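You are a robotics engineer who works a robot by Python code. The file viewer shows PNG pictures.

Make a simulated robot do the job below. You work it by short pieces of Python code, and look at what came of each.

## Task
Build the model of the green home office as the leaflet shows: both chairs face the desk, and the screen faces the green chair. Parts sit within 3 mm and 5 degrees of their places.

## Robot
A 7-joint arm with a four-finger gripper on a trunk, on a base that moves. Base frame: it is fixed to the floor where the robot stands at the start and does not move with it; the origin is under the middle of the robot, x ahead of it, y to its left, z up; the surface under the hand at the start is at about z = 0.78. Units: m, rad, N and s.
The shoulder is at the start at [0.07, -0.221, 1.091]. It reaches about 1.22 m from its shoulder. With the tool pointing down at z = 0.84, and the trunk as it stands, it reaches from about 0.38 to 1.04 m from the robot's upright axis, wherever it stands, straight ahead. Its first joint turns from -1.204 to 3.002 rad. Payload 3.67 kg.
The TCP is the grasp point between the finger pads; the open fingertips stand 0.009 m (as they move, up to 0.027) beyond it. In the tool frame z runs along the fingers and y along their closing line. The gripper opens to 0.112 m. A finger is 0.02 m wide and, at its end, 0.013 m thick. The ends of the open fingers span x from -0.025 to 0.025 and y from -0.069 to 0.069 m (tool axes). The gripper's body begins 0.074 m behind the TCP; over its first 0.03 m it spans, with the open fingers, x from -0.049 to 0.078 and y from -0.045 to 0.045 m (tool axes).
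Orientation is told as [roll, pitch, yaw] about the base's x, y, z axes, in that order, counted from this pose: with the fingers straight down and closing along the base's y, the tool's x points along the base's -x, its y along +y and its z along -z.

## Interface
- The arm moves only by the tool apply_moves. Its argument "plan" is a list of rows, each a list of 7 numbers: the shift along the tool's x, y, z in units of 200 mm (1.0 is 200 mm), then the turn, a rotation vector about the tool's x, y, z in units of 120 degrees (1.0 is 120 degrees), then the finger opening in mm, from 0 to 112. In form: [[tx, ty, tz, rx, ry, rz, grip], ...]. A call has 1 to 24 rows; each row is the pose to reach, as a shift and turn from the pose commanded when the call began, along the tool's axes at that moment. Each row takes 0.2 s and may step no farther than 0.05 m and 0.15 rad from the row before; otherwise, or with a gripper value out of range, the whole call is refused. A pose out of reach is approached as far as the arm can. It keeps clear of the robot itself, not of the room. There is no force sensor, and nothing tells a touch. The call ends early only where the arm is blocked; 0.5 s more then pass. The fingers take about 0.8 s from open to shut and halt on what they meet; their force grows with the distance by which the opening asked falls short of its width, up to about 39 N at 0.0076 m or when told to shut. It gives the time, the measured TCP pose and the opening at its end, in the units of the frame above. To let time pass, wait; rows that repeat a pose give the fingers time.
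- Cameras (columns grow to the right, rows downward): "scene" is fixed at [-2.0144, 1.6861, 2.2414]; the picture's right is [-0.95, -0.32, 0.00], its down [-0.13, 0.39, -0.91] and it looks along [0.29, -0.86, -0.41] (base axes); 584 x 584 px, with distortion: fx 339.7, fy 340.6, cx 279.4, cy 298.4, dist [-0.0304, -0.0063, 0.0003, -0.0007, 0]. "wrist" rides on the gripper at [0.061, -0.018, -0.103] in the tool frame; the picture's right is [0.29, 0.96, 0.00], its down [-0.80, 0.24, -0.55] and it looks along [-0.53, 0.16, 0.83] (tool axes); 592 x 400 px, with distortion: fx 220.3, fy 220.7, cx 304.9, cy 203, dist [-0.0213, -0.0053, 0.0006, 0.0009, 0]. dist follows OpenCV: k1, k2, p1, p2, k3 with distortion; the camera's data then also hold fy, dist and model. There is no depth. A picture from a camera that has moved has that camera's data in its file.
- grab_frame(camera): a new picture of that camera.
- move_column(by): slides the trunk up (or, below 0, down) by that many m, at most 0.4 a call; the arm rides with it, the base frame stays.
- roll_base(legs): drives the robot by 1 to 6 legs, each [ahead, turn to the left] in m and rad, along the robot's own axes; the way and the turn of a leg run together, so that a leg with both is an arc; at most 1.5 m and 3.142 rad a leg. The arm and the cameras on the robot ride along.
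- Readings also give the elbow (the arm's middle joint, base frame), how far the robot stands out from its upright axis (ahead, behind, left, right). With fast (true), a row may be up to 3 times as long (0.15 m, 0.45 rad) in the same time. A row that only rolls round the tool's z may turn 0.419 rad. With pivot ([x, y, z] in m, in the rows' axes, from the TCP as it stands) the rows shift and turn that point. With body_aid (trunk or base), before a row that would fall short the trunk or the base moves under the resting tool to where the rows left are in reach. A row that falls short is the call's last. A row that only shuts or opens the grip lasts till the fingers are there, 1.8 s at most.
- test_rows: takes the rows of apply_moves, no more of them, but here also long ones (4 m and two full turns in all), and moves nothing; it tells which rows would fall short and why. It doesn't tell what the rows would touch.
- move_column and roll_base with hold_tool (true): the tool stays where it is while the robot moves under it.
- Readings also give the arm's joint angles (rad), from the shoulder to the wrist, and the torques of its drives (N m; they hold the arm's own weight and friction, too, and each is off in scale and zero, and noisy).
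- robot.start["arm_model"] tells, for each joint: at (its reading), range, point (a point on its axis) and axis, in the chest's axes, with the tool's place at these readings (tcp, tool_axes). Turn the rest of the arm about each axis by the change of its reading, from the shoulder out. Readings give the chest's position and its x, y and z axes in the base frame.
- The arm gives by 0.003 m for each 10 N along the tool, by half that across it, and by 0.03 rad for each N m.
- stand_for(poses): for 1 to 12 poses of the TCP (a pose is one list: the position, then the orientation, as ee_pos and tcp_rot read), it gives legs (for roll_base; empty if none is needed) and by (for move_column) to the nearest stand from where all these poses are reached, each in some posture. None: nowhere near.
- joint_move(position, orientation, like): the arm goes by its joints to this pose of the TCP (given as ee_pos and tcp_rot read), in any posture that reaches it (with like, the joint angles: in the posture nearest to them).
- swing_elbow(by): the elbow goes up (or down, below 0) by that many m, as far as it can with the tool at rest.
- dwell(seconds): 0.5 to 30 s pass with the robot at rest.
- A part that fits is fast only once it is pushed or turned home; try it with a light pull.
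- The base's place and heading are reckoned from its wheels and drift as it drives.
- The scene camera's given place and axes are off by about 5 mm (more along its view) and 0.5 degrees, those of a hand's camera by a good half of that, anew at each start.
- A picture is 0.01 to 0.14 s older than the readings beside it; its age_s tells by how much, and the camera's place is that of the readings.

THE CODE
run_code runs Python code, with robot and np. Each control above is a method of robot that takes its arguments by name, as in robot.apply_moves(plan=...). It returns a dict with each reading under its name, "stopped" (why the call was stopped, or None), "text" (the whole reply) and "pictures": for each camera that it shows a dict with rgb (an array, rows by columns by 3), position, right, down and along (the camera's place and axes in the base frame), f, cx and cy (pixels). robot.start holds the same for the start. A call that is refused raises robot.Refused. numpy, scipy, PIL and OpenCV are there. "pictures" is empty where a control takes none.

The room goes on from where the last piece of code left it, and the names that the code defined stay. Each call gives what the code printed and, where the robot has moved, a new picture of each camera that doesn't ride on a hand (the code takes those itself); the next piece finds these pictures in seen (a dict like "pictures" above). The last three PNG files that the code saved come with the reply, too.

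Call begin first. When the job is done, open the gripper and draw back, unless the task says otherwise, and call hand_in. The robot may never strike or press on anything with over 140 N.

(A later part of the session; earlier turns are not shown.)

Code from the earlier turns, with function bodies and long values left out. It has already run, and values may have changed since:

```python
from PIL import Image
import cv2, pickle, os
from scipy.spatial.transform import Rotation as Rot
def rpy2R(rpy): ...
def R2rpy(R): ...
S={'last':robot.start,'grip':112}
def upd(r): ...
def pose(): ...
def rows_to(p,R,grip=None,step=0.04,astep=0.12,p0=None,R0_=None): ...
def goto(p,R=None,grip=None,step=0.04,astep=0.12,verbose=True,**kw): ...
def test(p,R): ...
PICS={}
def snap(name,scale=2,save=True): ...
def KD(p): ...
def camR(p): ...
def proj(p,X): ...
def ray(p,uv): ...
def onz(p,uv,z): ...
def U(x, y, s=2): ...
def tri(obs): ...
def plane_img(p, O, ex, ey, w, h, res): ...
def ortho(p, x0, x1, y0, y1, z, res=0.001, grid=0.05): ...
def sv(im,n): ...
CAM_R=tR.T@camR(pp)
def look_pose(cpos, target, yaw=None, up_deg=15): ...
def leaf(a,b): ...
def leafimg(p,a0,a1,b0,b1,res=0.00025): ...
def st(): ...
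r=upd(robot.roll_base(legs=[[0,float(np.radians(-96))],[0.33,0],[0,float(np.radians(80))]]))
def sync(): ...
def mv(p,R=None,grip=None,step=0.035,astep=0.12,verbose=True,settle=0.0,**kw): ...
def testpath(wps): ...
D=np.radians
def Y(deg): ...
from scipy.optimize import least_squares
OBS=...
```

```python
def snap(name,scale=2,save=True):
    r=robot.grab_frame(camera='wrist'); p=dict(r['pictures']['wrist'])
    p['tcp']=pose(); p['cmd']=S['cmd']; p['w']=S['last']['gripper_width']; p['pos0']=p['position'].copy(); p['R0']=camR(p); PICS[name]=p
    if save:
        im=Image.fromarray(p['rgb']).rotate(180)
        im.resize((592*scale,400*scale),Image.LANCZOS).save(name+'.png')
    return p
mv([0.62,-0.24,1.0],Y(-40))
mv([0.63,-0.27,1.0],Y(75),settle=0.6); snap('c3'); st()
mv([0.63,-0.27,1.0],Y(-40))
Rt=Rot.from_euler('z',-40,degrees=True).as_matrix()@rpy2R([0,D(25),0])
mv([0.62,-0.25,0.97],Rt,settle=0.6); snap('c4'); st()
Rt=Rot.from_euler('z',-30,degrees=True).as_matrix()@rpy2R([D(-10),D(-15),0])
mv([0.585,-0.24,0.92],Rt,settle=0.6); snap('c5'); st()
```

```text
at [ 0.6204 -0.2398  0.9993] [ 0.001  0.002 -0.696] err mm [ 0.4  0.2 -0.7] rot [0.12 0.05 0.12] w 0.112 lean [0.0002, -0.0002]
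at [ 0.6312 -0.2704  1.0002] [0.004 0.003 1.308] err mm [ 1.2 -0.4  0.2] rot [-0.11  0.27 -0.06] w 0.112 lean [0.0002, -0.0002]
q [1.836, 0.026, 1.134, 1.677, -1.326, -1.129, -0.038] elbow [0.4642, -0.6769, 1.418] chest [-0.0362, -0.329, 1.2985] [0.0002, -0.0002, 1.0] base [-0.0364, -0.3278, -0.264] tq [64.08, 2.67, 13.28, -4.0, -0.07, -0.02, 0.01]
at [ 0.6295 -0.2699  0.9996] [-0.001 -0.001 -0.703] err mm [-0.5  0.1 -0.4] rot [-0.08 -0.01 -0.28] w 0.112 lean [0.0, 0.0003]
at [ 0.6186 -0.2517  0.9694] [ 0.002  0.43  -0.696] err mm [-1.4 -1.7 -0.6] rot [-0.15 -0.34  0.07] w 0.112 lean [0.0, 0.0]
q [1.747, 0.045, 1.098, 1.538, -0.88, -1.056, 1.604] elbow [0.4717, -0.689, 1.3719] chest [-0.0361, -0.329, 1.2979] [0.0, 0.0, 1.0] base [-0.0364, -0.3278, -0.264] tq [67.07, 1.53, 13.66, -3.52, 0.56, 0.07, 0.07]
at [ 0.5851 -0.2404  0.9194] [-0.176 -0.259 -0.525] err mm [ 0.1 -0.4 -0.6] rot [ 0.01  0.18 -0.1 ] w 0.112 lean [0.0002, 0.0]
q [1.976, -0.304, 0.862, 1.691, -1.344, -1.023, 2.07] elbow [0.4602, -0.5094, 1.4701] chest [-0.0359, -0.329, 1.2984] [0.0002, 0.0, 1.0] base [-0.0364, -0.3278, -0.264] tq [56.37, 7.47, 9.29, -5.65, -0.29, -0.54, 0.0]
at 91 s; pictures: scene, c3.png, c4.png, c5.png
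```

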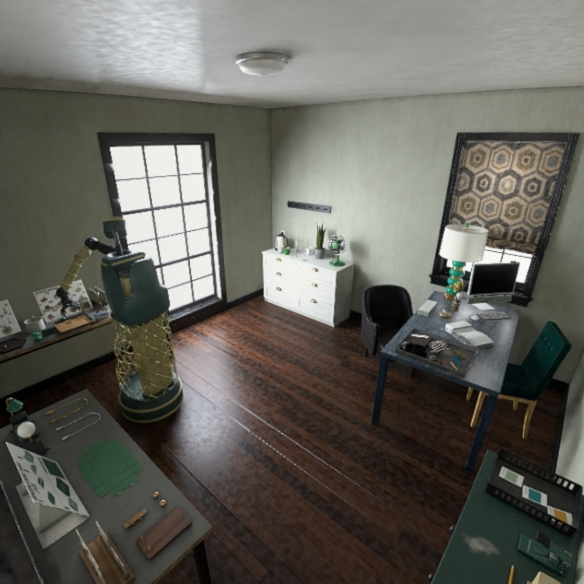

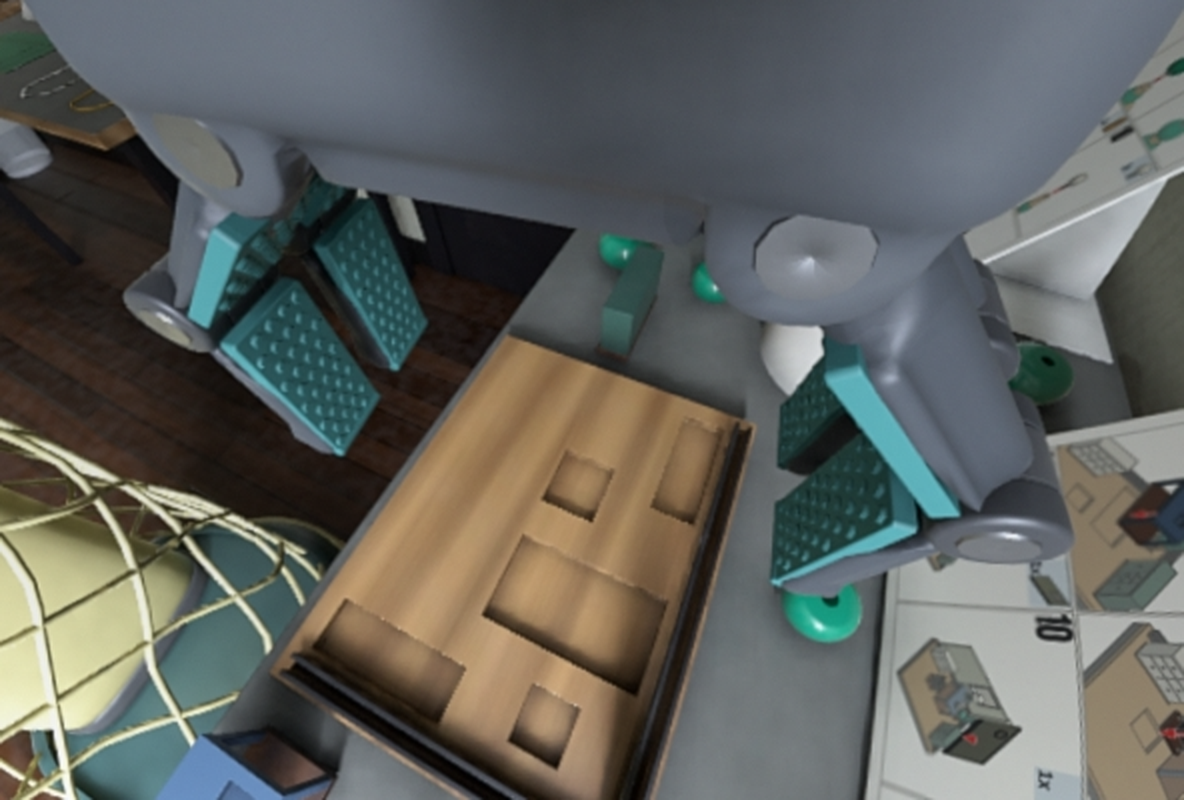

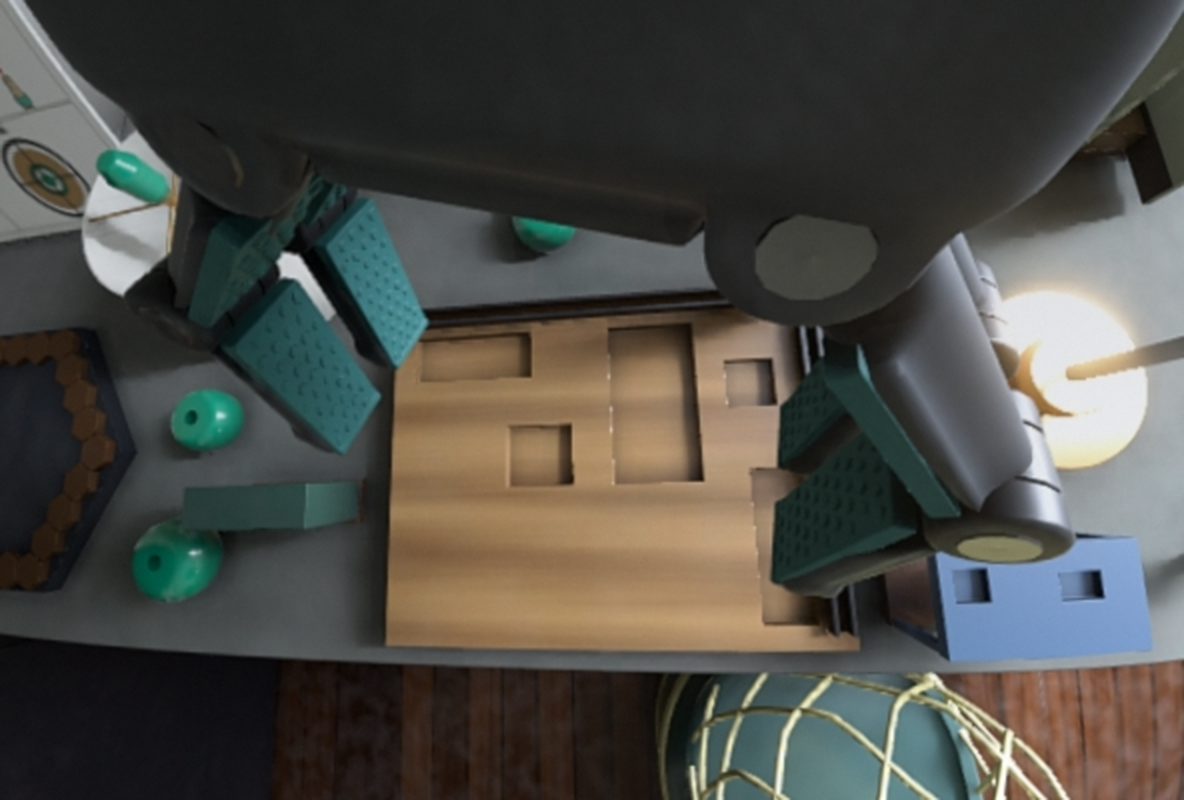

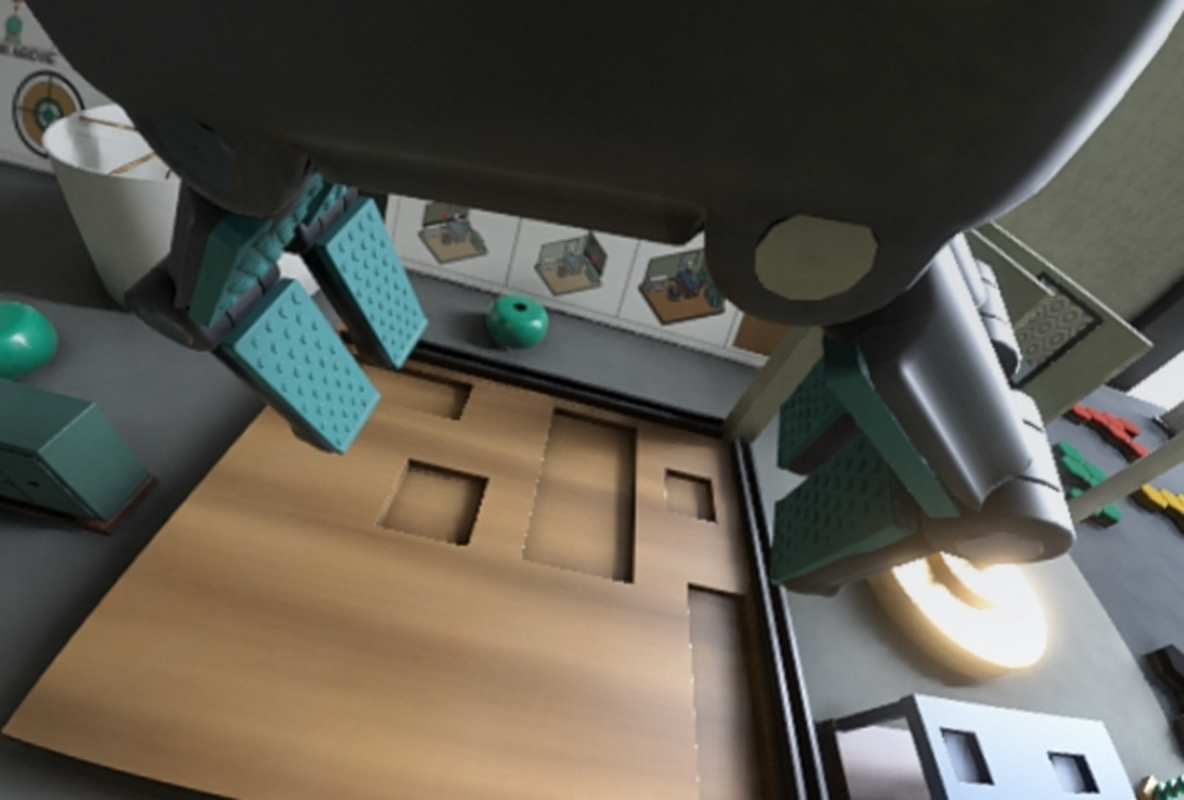

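```python
OBS['c3']=dict(dFL=(724,428),dFR=(694,524),dNR=(651,509),dNL=(686,416),bFL=(614,467),bFR=(594,523),bNR=(542,498),bNL=(567,447),kFL=(668,601),kFR=(637,696),kNR=(483,613),kNL=(524,534),gFL=(579,706),gFR=(558,770),gNR=(508,739),gNL=(532,681),cFL=(466,666),cNL=(345,599),cNR=(313,643),cFR=(438,723),pNL=(509,335))
OBS['c4']=dict(dFR=(530,333),dNR=(532,377),dNL=(421,382),bFL=(509,425),bFR=(572,423),bNR=(574,485),bNL=(508,487),kFL=(608,328),kFR=(691,322),kNR=(704,481),kNL=(613,484),gFL=(724,361),gFR=(772,358),gNR=(777,405),gNL=(727,406),cFL=(750,468),cNL=(763,625),pNL=(386,645),pNR=(859,651))
OBS['c5']=dict(dFR=(474,386),dNR=(460,421),bFL=(409,459),bFR=(489,477),bNR=(468,546),bNL=(378,526),kFL=(554,408),kFR=(636,428),kNR=(633,583),kNL=(523,558),gFL=(665,468),gFR=(712,479),gNR=(717,522),gNL=(667,511),cFL=(688,583),pNL=(2,733))
OBS['c1']['pNL']=(346,541); OBS['c3']['pNR']=(273,673)
# nominal mount: average
Ts=[];Rs=[]
for n,q in PICS.items():
    if 'tcp' in q:
        tp,tR=q['tcp']; Ts.append(tR.T@(q['position']-tp)); Rs.append(tR.T@camR(q))
CAM_T=np.mean(Ts,0); CAM_R=Rot.from_matrix(np.array(Rs)).mean().as_matrix(); print(CAM_T,np.std(Ts,0))
for q in PICS.values():
    if 'pos0' not in q: q['pos0']=q['position'].copy(); q['R0']=camR(q)
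def toolpose(q):
    tp,tR=q['tcp']; R2=q['R0']@CAM_R.T
    Rm=Rot.from_matrix(np.array([tR,R2])).mean().as_matrix()
    return (tp+q['pos0']-Rm@CAM_T)/2,Rm
def withcam(q,he,d=np.zeros(6)):
    tp,tR=toolpose(q); tp=tp+d[:3]; tR=Rot.from_rotvec(d[3:]).as_matrix()@tR
    Rc=tR@Rot.from_rotvec(he[3:]).as_matrix()@CAM_R
    o=dict(q); o['position']=tp+tR@(CAM_T+he[:3]); o['right'],o['down'],o['along']=Rc.T; return o
# plate frame: origin near-left corner, a = to the right, b = away
names=list(OBS)
def platepts(x):
    ox,oy,oz,th=x[:4]; eb=np.array([np.cos(th),np.sin(th),0]); ea=np.array([np.sin(th),-np.cos(th),0]); O=np.array([ox,oy,oz])
    P={'pNL':O,'pNR':O+ea*x[4]}
    for i,k in enumerate('dbkgc'):
        a0,a1,b0,b1=x[5+4*i:9+4*i]
        for nm,a,b in [('FL',a0,b1),('FR',a1,b1),('NR',a1,b0),('NL',a0,b0)]: P[k+nm]=O+ea*a+eb*b
    return P
x0=np.r_[0.567,-0.071,0.79,D(-23),0.28, 0.012,0.097,0.17,0.2, 0.08,0.125,0.09,0.13, 0.15,0.21,0.09,0.2, 0.23,0.26,0.14,0.17, 0.235,0.27,0.01,0.1]
def res(x):
    P=platepts(x[:25]); he=x[25:31]; out=[]
    for i,n in enumerate(names):
        d=x[31+6*i:37+6*i]; q=withcam(PICS[n],he,d)
        ks=list(OBS[n]); out+=list(((proj(q,[P[k] for k in ks])-np.array([U(*OBS[n][k]) for k in ks]))/0.5).ravel())
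        out+=list(d[:3]/0.0005)+list(d[3:]/0.0015)
    out+=list(he[:3]/0.004)+list(he[3:]/0.007)
    return np.array(out)
sol=least_squares(res,np.r_[x0,np.zeros(6+6*len(names))],x_scale=0.001,loss='soft_l1')
x=sol.x; cov=np.linalg.inv(sol.jac.T@sol.jac); sd=np.sqrt(np.diag(cov))
np.set_printoptions(suppress=True,linewidth=160)
print('rms',np.sqrt(np.mean(res(x)**2)))
print('plate',x[:3],np.degrees(x[3]),x[4],sd[:5])
for i,k in enumerate('dbkgc'):
    v=x[5+4*i:9+4*i]*1000; print(k,np.round(v,1),'size',np.round([v[1]-v[0],v[3]-v[2]],1))
print('he',np.round(x[25:28]*1000,2),np.round(np.degrees(x[28:31]),2),'sd',np.round(sd[25:28]*1000,2),np.round(np.degrees(sd[28:31]),2))
print(np.round(x[31:].reshape(-1,6)*1000,2))
```

```text
[ 0.06192497 -0.01804703 -0.10348854] [0.00074127 0.0008541  0.00076192]
rms 0.940950183635724
plate [ 0.56466258 -0.07183875  0.80367238] -23.104038649075378 0.28114201940864236 [0.00099029 0.00141182 0.0015373  0.00496131 0.00224537]
d [ 16.3  96.1 168.2 197.6] size [79.8 29.4]
b [ 79.9 122.3  96.4 134.9] size [42.3 38.6]
k [148.4 202.4  96.5 196.7] size [ 54.  100.2]
g [220.8 250.4 140.9 170.4] size [29.6 29.5]
c [230.5 260.   13.9 102.5] size [29.6 88.6]
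he [-3.78  0.6   2.9 ] [-0.31  0.07  0.1 ] sd [1.09 1.   1.56] [0.18 0.17 0.27]
[[-0.26 -0.2   0.36 -0.38  0.67 -0.05]
 [ 0.06  0.09  0.61  0.22 -0.33  0.57]
 [ 0.24 -0.16 -0.34 -0.25 -0.48 -0.73]
 [ 0.08  0.21 -0.62  0.29  0.13  0.63]
 [-0.13  0.    0.24  0.19  0.2   0.39]
 [ 0.01  0.05 -0.25  0.43 -0.12 -0.92]]
at 91 s; pictures: none, as the robot has not moved
```

```python
XP=x.copy(); HE=x[25:31].copy()
def toolcam(he=None):
    he=HE if he is None else he
    q=dict(PICS['c0']); Rc=Rot.from_rotvec(he[3:]).as_matrix()@CAM_R
    q['position']=CAM_T+he[:3]; q['right'],q['down'],q['along']=Rc.T; return q
def ony(q,uv,y):
    d=ray(q,uv); t=(y-q['position'][1])/d[:,1]; return q['position']+d*t[:,None]
for he in [np.zeros(6),HE]:
    print(np.round(1000*ony(toolcam(he),[U(343,453),U(380,398),U(397,368),U(427,323)],0.056),1))
    print(np.round(1000*ony(toolcam(he),[U(773,581),U(776,503),U(780,463),U(779,411)],-0.056),1))
mv([0.58,-0.22,1.0],Y(-35))
ims=[]
def grip(w):
    S['grip']=w; r=upd(robot.apply_moves(plan=[[0,0,0,0,0,0,float(w)]])); r=upd(robot.dwell(seconds=0.5)); print('grip',w,'->',r['gripper_width']); return r
for w in [112,80,55,30,10,0]:
    grip(w); q=snap('f%d'%w,save=False)
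    ims.append(cv2.resize(q['rgb'][::-1,::-1][100:320,140:440],None,fx=2,fy=2,interpolation=cv2.INTER_CUBIC))
sv(np.vstack([np.hstack(ims[i:i+2]) for i in (0,2,4)]),'f')
```

```text
[[ 30.1  56.    3.7]
 [ 11.2  56.    4.4]
 [  0.6  56.    3.5]
 [-18.9  56.    3.8]]
[[ 30.5 -56.    2.1]
 [ 11.2 -56.    2.8]
 [  0.6 -56.    1.4]
 [-17.5 -56.    3.9]]
[[ 26.8  56.    4.7]
 [  8.2  56.    5.4]
 [ -2.3  56.    4.5]
 [-21.5  56.    5. ]]
[[ 26.  -56.    8.4]
 [  6.2 -56.    9.1]
 [ -4.7 -56.    7.5]
 [-23.3 -56.   10.1]]
at [ 0.5787 -0.2195  0.9991] [ 0.004 -0.006 -0.609] err mm [-1.3  0.5 -0.9] rot [-0.01 -0.41  0.11] w 0.112 lean [0.0001, -0.0007]
grip 112 -> 0.112
grip 80 -> 0.0801
grip 55 -> 0.055
grip 30 -> 0.0301
grip 10 -> 0.0095
grip 0 -> 0.0
at 99 s; pictures: scene, f.png
```

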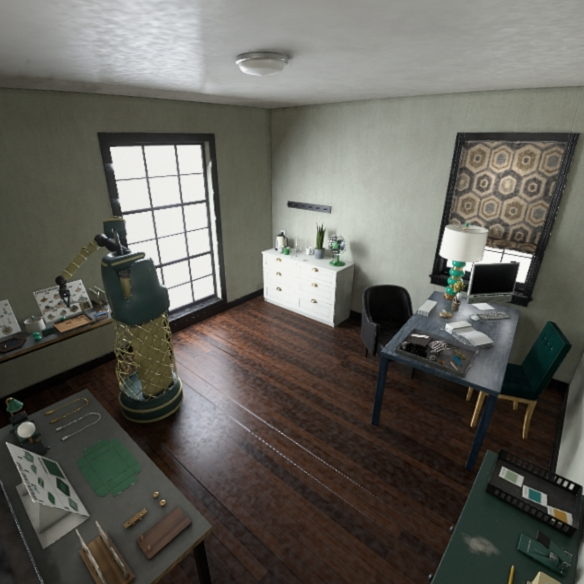

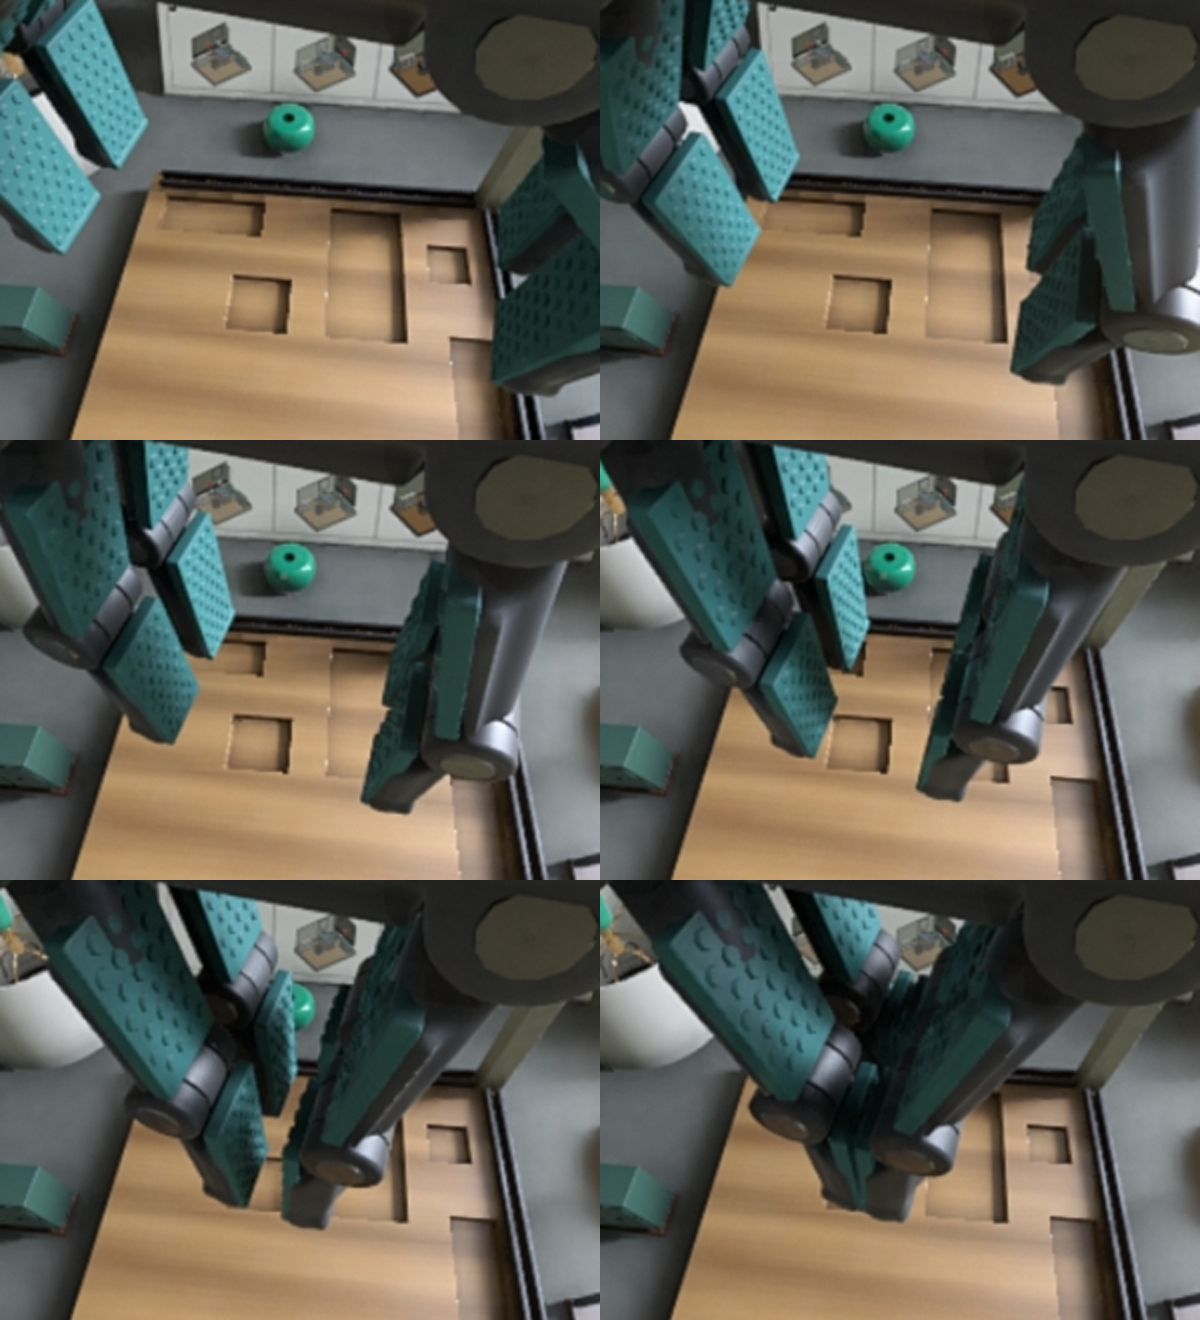

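```python
FT=[(343,453),(380,398),(397,368),(427,323),(773,581),(776,503),(780,463)]
def res2(x):
    out=list(res(x[:-4])); xo,xi,yy,zz=x[-4:]
    P=[[xo,yy,zz],[xi,yy,zz],[-xi,yy,zz],[-xo,yy,zz],[xo,-yy,zz],[xi,-yy,zz],[-xi,-yy,zz]]
    e=(proj(toolcam(x[25:31]),P)-np.array([U(*u) for u in FT]))/0.7
    return np.r_[out,e.ravel(),(xo-0.0245)/0.0007,(xi-0.0055)/0.001,(yy-0.0563)/0.0007,(zz-0.0085)/0.0007]
sol=least_squares(res2,np.r_[XP,0.0245,0.0055,0.056,0.009],x_scale=0.001,loss='soft_l1'); x=sol.x; sd=np.sqrt(np.diag(np.linalg.inv(sol.jac.T@sol.jac)))
print('plate',x[:3],np.degrees(x[3]),x[4],sd[:5]); print(np.round(res2(x)[-18:],1),x[-4:])
for i,k in enumerate('dbkgc'):
    v=x[5+4*i:9+4*i]*1000; print(k,np.round(v,1),'size',np.round([v[1]-v[0],v[3]-v[2]],1))
print('he',np.round(x[25:28]*1000,2),np.round(np.degrees(x[28:31]),2),'sd',np.round(sd[25:28]*1000,2),np.round(np.degrees(sd[28:31]),2))
XP=x[:-4].copy(); HE=x[25:31].copy()
def onx(q,uv,xx):
    d=ray(q,uv); t=(xx-q['position'][0])/d[:,0]; return q['position']+d*t[:,None]
def F(px,py,i): return U(px-600*(i%2)+280,py-440*(i//2)+200)
for i,(w,a,b) in enumerate([(112,(64,252),(493,381)),(80,(727,286),(1013,372)),(55,(172,742),(362,799)),(30,(813,756),(918,789)),(9.5,(246,1207),(283,1215)),(0,(864,1210),(866,1210))]):
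    print(w,np.round(1000*onx(toolcam(),[F(*a,i),F(*b,i)],x[-4]),1).tolist())
```

```text
plate [ 0.56495078 -0.072362    0.80426168] -23.08018454862983 0.2801914944570073 [0.00072092 0.00130733 0.00133179 0.00312266 0.00207918]
[-0.5 -0.7  0.3  0.5 -1.1  0.2 -0.1 -0.  -0.2  0.5 -0.9 -0.   0.6 -0.3  0.5  0.2  0.9 -0.2] [0.02488122 0.00567048 0.05690957 0.00835371]
d [ 16.7  96.3 167.7 196.9] size [79.6 29.2]
b [ 80.1 122.3  96.2 134.6] size [42.2 38.4]
k [148.3 202.   96.2 195.8] size [53.7 99.6]
g [220.3 249.6 140.3 169.6] size [29.3 29.3]
c [229.9 259.3  14.  102.1] size [29.4 88.1]
he [-5.31 -1.11  3.41] [-0.59  0.27  0.06] sd [0.73 0.49 1.15] [0.12 0.13 0.15]
112 [[24.9, 55.9, 6.5], [24.9, -57.0, 8.9]]
80 [[24.9, 42.0, 20.8], [24.9, -41.0, 21.0]]
55 [[24.9, 28.2, 23.2], [24.9, -27.8, 23.0]]
30 [[24.9, 15.7, 24.8], [24.9, -15.6, 26.2]]
9.5 [[24.9, 5.7, 25.9], [24.9, -5.5, 22.6]]
0 [[24.9, 0.1, 23.3], [24.9, -0.6, 22.7]]
at 99 s; pictures: none, as the robot has not moved
```

```python
def fix(q,d=np.zeros(6)):
    o=withcam(q,HE,d); q.update(o); return q
_snap=snap
def snap(name,scale=2,save=True): return fix(_snap(name,scale,save))
for n in names: fix(PICS[n])
fix(PICS['f112'])
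PL={'O':XP[:3].copy(),'th':XP[3]}
POCK={k:XP[5+4*i:9+4*i].copy() for i,k in enumerate('dbkgc')}
def EA(): return np.array([np.sin(PL['th']),-np.cos(PL['th']),0])
def EB(): return np.array([np.cos(PL['th']),np.sin(PL['th']),0])
def W(a,b,h=0): return PL['O']+EA()*a+EB()*b+np.array([0,0,h])
def AB(X): d=np.array(X)-PL['O']; return np.stack([d@EA(),d@EB(),d[...,2]],-1)
def pview(q,a0,a1,b0,b1,h=0,res=0.0003,pock=True,tick=0.01,gamma=1.0,extra=[]):
    im=plane_img(q,W(a0,b1,h),EA(),-EB(),int((a1-a0)/res),int((b1-b0)/res),res).copy()
    if gamma!=1: im=(255*(im/255.)**gamma).astype(np.uint8)
    px=lambda a,b:(int(round((a-a0)/res)),int(round((b1-b)/res)))
    for v in (list(POCK.values()) if pock else [])+list(extra):
        for a in v[:2]:
            for b in v[2:]: cv2.drawMarker(im,px(a,b),(255,0,255),cv2.MARKER_CROSS,13,1)
    for a in np.arange(np.ceil(a0/tick)*tick,a1,tick):
        i=px(a,0)[0]; cv2.line(im,(i,0),(i,8),(255,255,0),1); cv2.putText(im,'%d'%round(a*1000),(i-10,20),0,0.33,(255,255,0),1)
    for b in np.arange(np.ceil(b0/tick)*tick,b1,tick):
        j=px(0,b)[1]; cv2.line(im,(0,j),(8,j),(255,255,0),1); cv2.putText(im,'%d'%round(b*1000),(10,j+4),0,0.33,(255,255,0),1)
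    return im
for n in ['c0','c2','c3']: sv(pview(PICS[n],-0.02,0.31,-0.02,0.24,gamma=0.7),'p'+n)
```

```text
at 99 s; pictures: pc0.png, pc2.png, pc3.png
```

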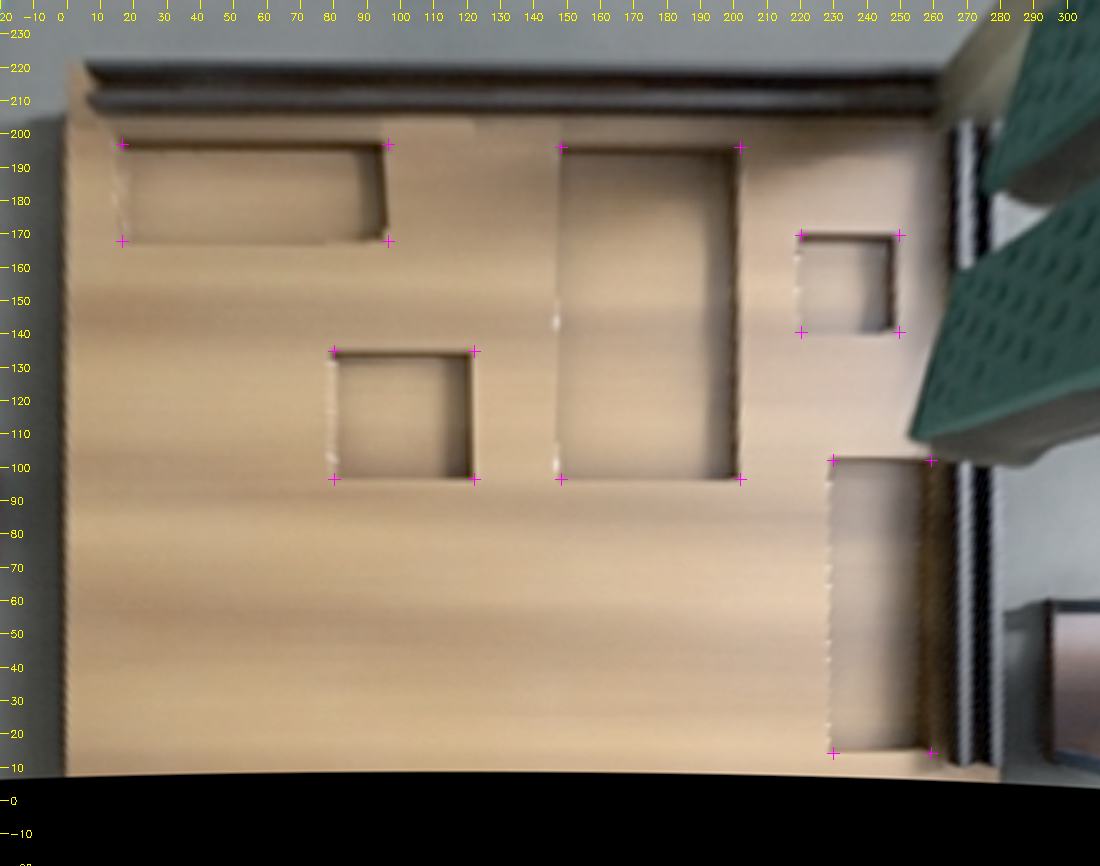

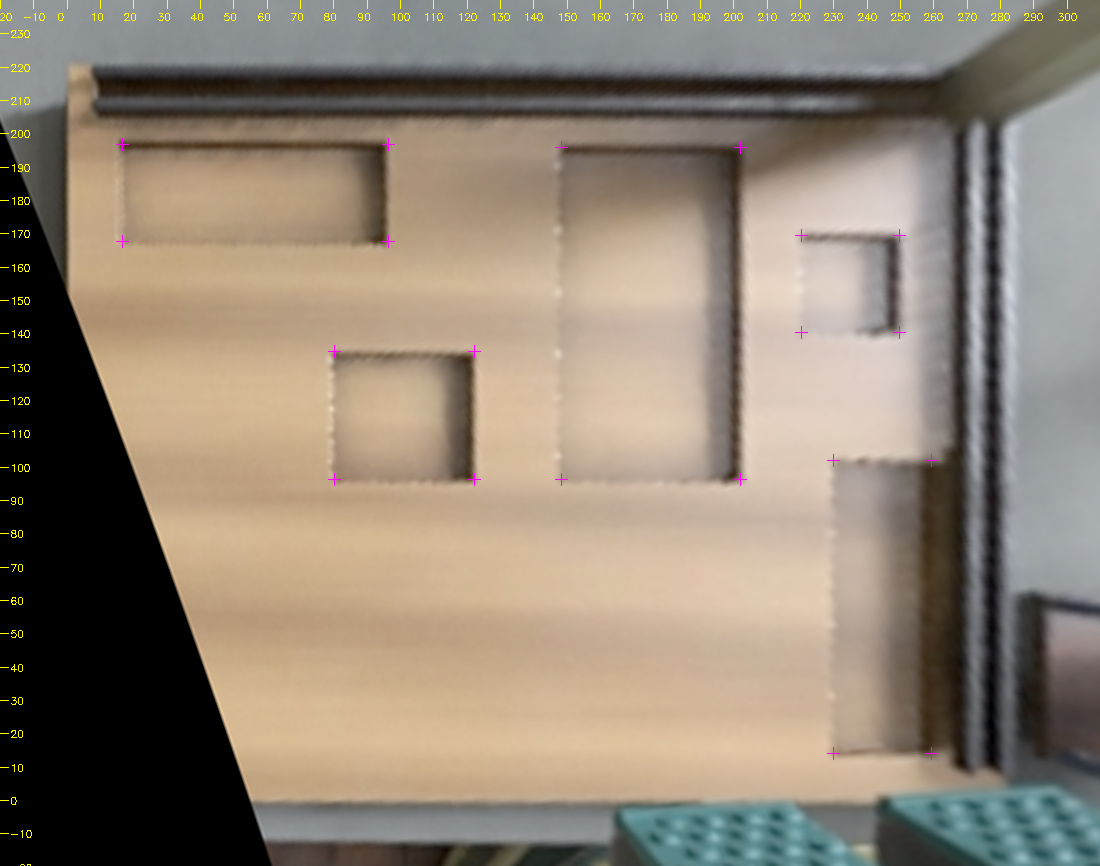

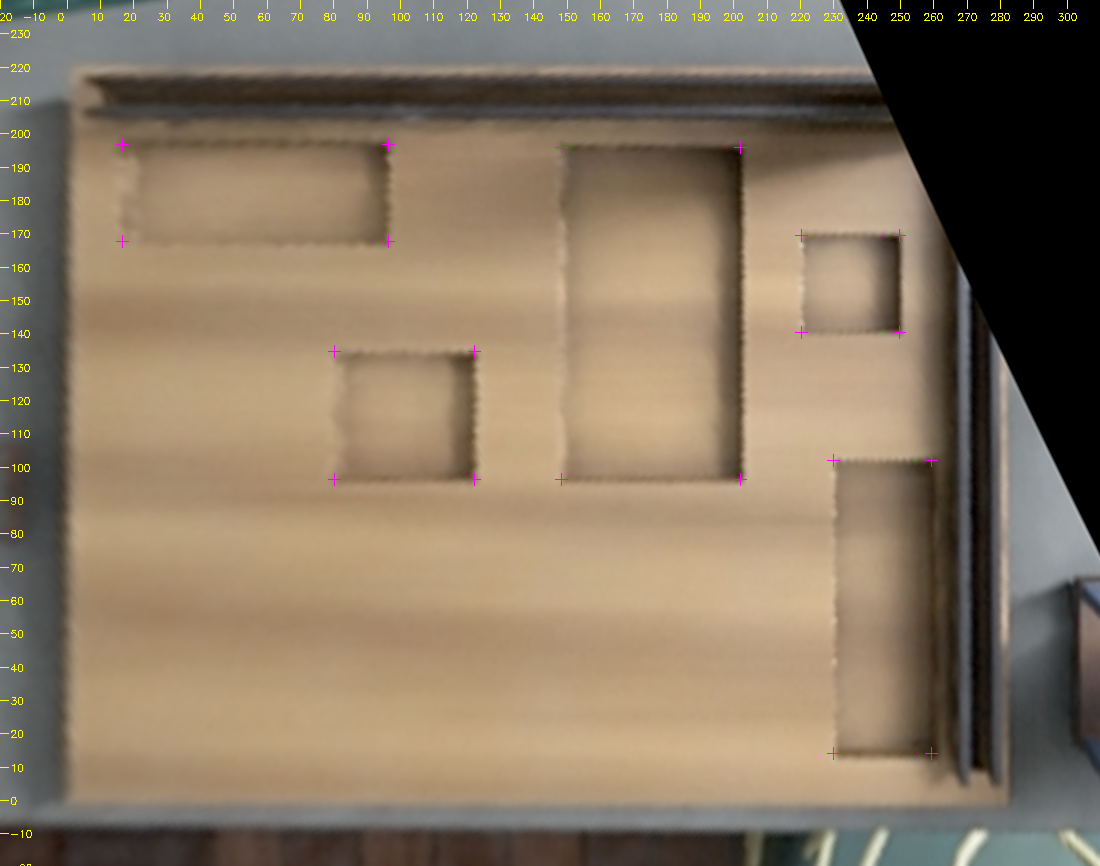

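```python
mv([0.56,-0.25,1.10],Y(-35),grip=112)
mv([0.45,-0.85,1.10],Y(-40))
mv([0.56,-1.06,0.96],Y(-100),settle=0.6); snap('d0'); st()
mv([0.54,-1.10,0.96],Y(-25),settle=0.6); snap('d1'); st()
mv([0.56,-1.13,0.96],Y(50),settle=0.6); snap('d2'); st()
```

```text
at [ 0.5599 -0.2513  1.0989] [ 0.001 -0.003 -0.61 ] err mm [-0.1 -1.3 -1.1] rot [-0.05 -0.17  0.05] w 0.1116 lean [0.0005, -0.0002]
at [ 0.4491 -0.8507  1.1029] [ 0.003  0.    -0.696] err mm [-0.9 -0.7  2.9] rot [ 0.13 -0.11  0.12] w 0.1116 lean [0.0004, 0.0]
at [ 0.5587 -1.0618  0.9597] [-0.001  0.002 -1.747] err mm [-1.3 -1.8 -0.3] rot [ 0.12  0.04 -0.1 ] w 0.1116 lean [0.0001, -0.0008]
q [2.014, 1.002, 0.656, 1.506, -1.265, -1.068, 1.794] elbow [0.1308, -1.0455, 1.4037] chest [-0.0373, -0.3292, 1.3001] [0.0001, -0.0008, 1.0] base [-0.0364, -0.3278, -0.264] tq [54.73, -10.53, 12.51, -4.88, -0.16, 0.0, 0.04]
at [ 0.5389 -1.101   0.9604] [ 0.001  0.001 -0.435] err mm [-1.1 -1.   0.4] rot [0.08 0.03 0.08] w 0.1116 lean [0.0001, -0.0009]
q [1.984, 1.073, 0.721, 1.475, -1.309, -1.121, 0.426] elbow [0.1017, -1.0587, 1.3833] chest [-0.0355, -0.3301, 1.2986] [0.0001, -0.0009, 1.0] base [-0.0364, -0.3278, -0.264] tq [51.83, -11.07, 13.3, -4.29, -0.09, -0.06, -0.02]
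at [ 0.5591 -1.13    0.9598] [ 0.004 -0.001  0.875] err mm [-0.9  0.  -0.2] rot [0.19 0.14 0.13] w 0.1116 lean [0.0001, -0.0009]
q [1.895, 1.056, 0.831, 1.354, -1.299, -1.171, -0.96] elbow [0.1182, -1.0566, 1.3599] chest [-0.0356, -0.3311, 1.2955] [0.0001, -0.0009, 1.0] base [-0.0364, -0.3278, -0.264] tq [54.53, -8.76, 12.95, -4.02, -0.14, 0.02, 0.06]
at 114 s; pictures: scene, d0.png, d1.png, d2.png
```

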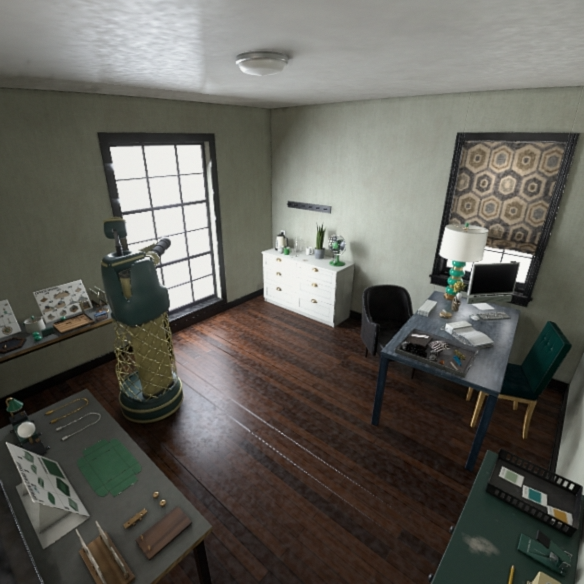

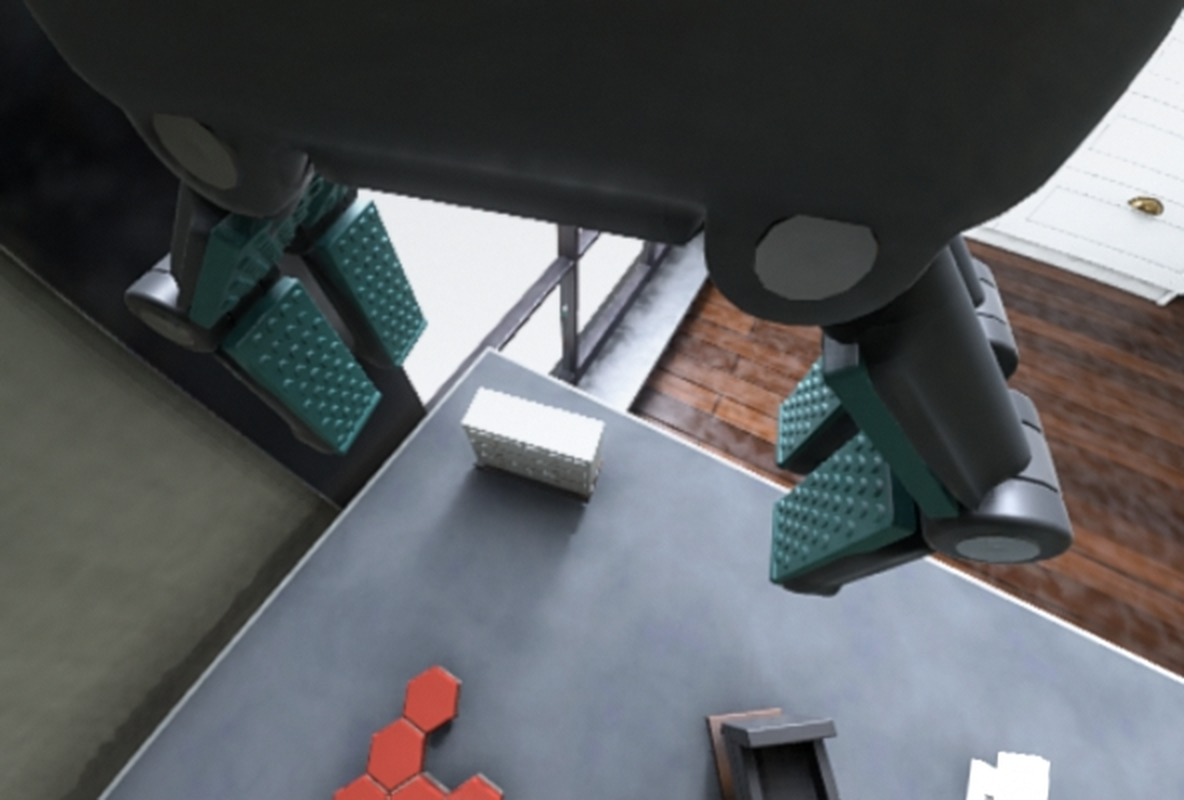

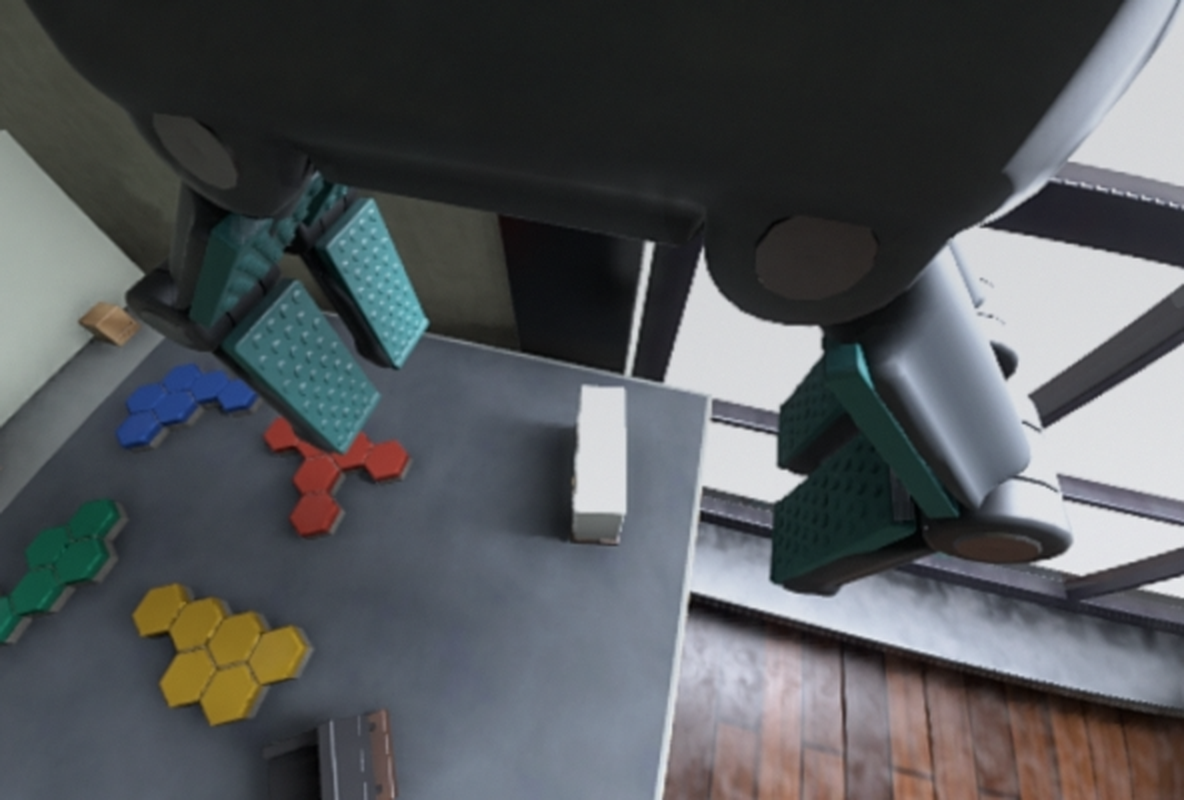

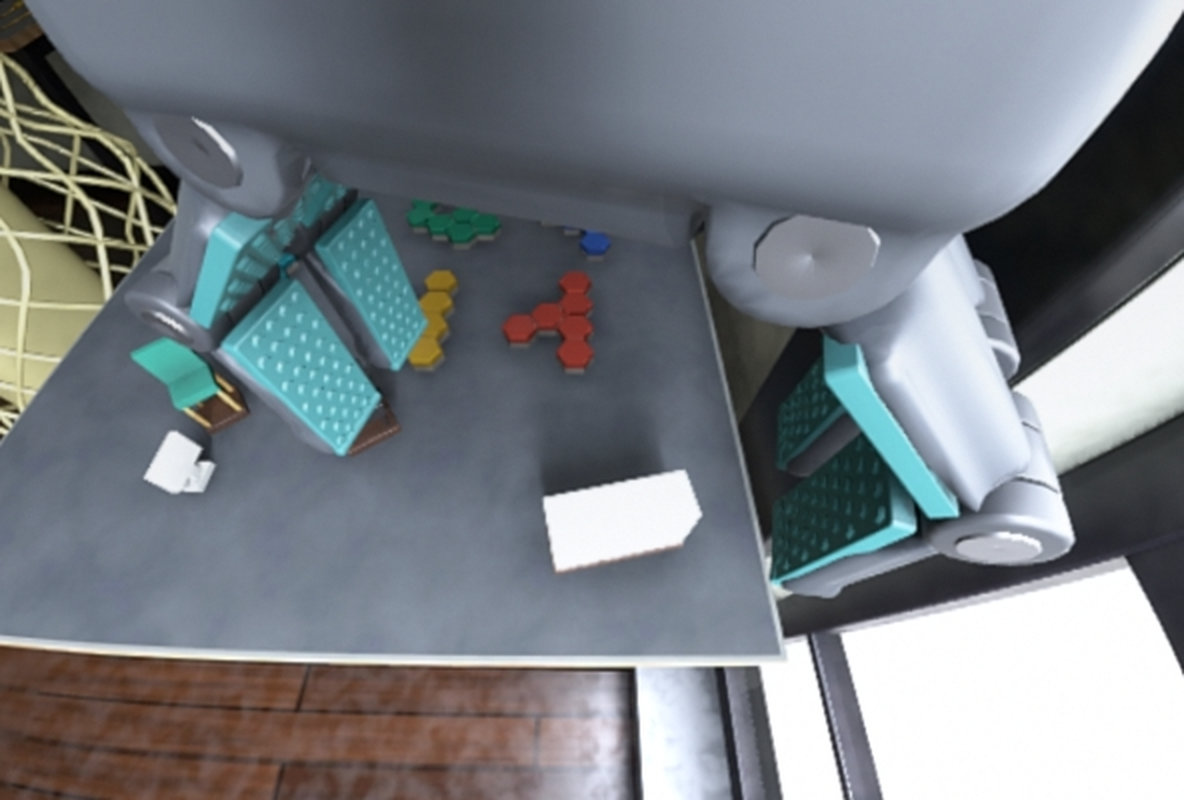

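```python
def T(**kw):
    X,e=tri([(PICS[n],U(*uv)) for n,uv in kw.items()]); print(np.round(X,4),[float(a) for a in e]); return X
ff=T(d0=(462,425),d1=(581,386),d2=(685,470)); fb=T(d0=(480,388),d1=(625,387),d2=(701,514)); nb=T(d0=(605,420),d1=(626,512)); nf=T(d0=(592,462),d1=(576,513),d2=(543,497))
T(d0=(587,503),d1=(572,543)); T(d1=(619,544),d2=(556,573))
T(d0=(490,348),d1=(711,396),d2=(785,657))
print(np.linalg.norm(ff-nf),np.linalg.norm(fb-nb),np.linalg.norm(ff-fb),np.linalg.norm(nf-nb))
d=(ff+fb-nf-nb); print((ff+fb+nf+nb)/4,np.degrees(np.arctan2(d[1],d[0])))
def crop(n,x0,y0,x1,y1,s=6,gamma=1.0,pts=None,segs=None,grid=True):
    # displayed(2x) coordinates
    q=PICS[n]; im=q['rgb'][::-1,::-1]
    k=s/2; w=int((x1-x0)*k); h=int((y1-y0)*k)
    i,j=np.meshgrid(np.arange(w),np.arange(h))
    mx=((x0+i/k+.5)/2-.5).astype(np.float32); my=((y0+j/k+.5)/2-.5).astype(np.float32)
    o=cv2.remap(np.ascontiguousarray(im),mx,my,cv2.INTER_CUBIC)
    if gamma!=1: o=(255*(o/255.)**gamma).astype(np.uint8)
    def px(X):
        uv=proj(q,X); dx=(591-uv[...,0]+.5)*2-.5; dy=(399-uv[...,1]+.5)*2-.5
        return np.stack([(dx-x0)*k,(dy-y0)*k],-1)
    if grid:
        for a in range(int(np.ceil(x0/20)*20),int(x1),20): cv2.line(o,(int((a-x0)*k),0),(int((a-x0)*k),6),(255,255,0),1); cv2.putText(o,str(a),(int((a-x0)*k)-10,17),0,0.33,(255,255,0),1)
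        for a in range(int(np.ceil(y0/20)*20),int(y1),20): cv2.line(o,(0,int((a-y0)*k)),(6,int((a-y0)*k)),(255,255,0),1); cv2.putText(o,str(a),(8,int((a-y0)*k)+4),0,0.33,(255,255,0),1)
    for X in (pts if pts is not None else []):
        u=px(np.array(X)); cv2.drawMarker(o,(int(round(u[0])),int(round(u[1]))),(255,0,255),cv2.MARKER_CROSS,11,1)
    for sg in (segs or []):
        A,B=np.array(sg[0]),np.array(sg[1]); col=sg[2] if len(sg)>2 else (255,0,255)
        n_=max(3,int(np.linalg.norm(B-A)/0.002))
        for u in px(A+(B-A)*np.linspace(0,1,n_)[:,None]):
            if abs(u).max()<1e4: cv2.circle(o,(int(round(u[0])),int(round(u[1]))),1,col,-1)
    return o
sv(np.hstack([crop('d0',440,370,640,570),crop('d1',500,370,700,570)]),'x')
```

```text
[ 0.6294 -1.1186  0.838 ] [0.3, 0.5, 0.3]
[ 0.6237 -1.1438  0.8401] [0.7, 0.9, 0.7]
[ 0.548 -1.129  0.841] [0.2, 0.2]
[ 0.5526 -1.1032  0.8394] [0.4, 1.0, 0.7]
[ 0.5541 -1.1017  0.7767] [0.4, 0.4]
[ 0.5467 -1.1293  0.7861] [0.2, 0.2]
[ 0.6446 -1.2197  0.7821] [0.2, 0.9, 0.7]
0.07837253767830954 0.07715226150653076 0.025902327686787765 0.026211249873916508
[ 0.58842364 -1.12364346  0.83963166] -11.20243219743395
at 114 s; pictures: x.png
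```

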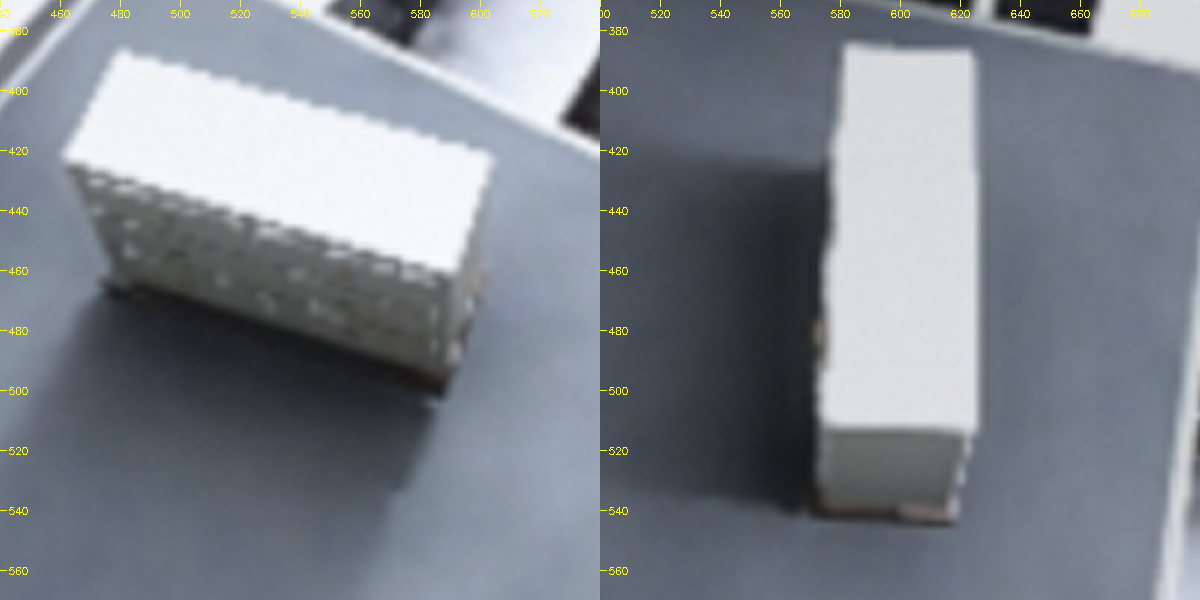

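```python
DC=(ff+fb+nf+nb)/4
mv([DC[0],DC[1],0.93],Y(-11.2),grip=70)
mv([DC[0],DC[1],0.875],Y(-11.2),settle=0.7); snap('d3'); 
def box(c,yaw,L,Wd,z0,z1,col=(255,0,255),vert=True):
    e1=np.array([np.cos(yaw),np.sin(yaw),0]); e2=np.array([-np.sin(yaw),np.cos(yaw),0]); c=np.array([c[0],c[1],0])
    C=[c+e1*L/2*a+e2*Wd/2*b for a,b in [(1,1),(1,-1),(-1,-1),(-1,1)]]; Z=np.array([0,0,1.]); sg=[]
    for i in range(4):
        sg.append((C[i]+Z*z1,C[(i+1)%4]+Z*z1,col))
        if z0!=z1:
            sg.append((C[i]+Z*z0,C[(i+1)%4]+Z*z0,col))
            if vert: sg.append((C[i]+Z*z0,C[i]+Z*z1,col))
    return sg
sg=box(DC,D(-11.2),0.077,0.026,0.84,0.84)+box(DC,D(-11.2),0.079,0.028,0.787,0.787,(0,255,0))
sv(np.hstack([crop('d3',490,340,700,680,s=5,gamma=0.8),crop('d3',490,340,700,680,s=5,segs=sg)]),'x')
```

```text
at [ 0.5895 -1.1235  0.9314] [ 0.     0.006 -0.198] err mm [1.1 0.1 1.4] rot [ 0.07  0.34 -0.14] w 0.0695 lean [0.0001, -0.0008]
at [ 0.5887 -1.1243  0.8735] [-0.001 -0.003 -0.195] err mm [ 0.3 -0.7 -1.5] rot [-0.09 -0.16  0.03] w 0.0695 lean [0.0001, -0.0008]
at 118 s; pictures: scene, d3.png, x.png
```

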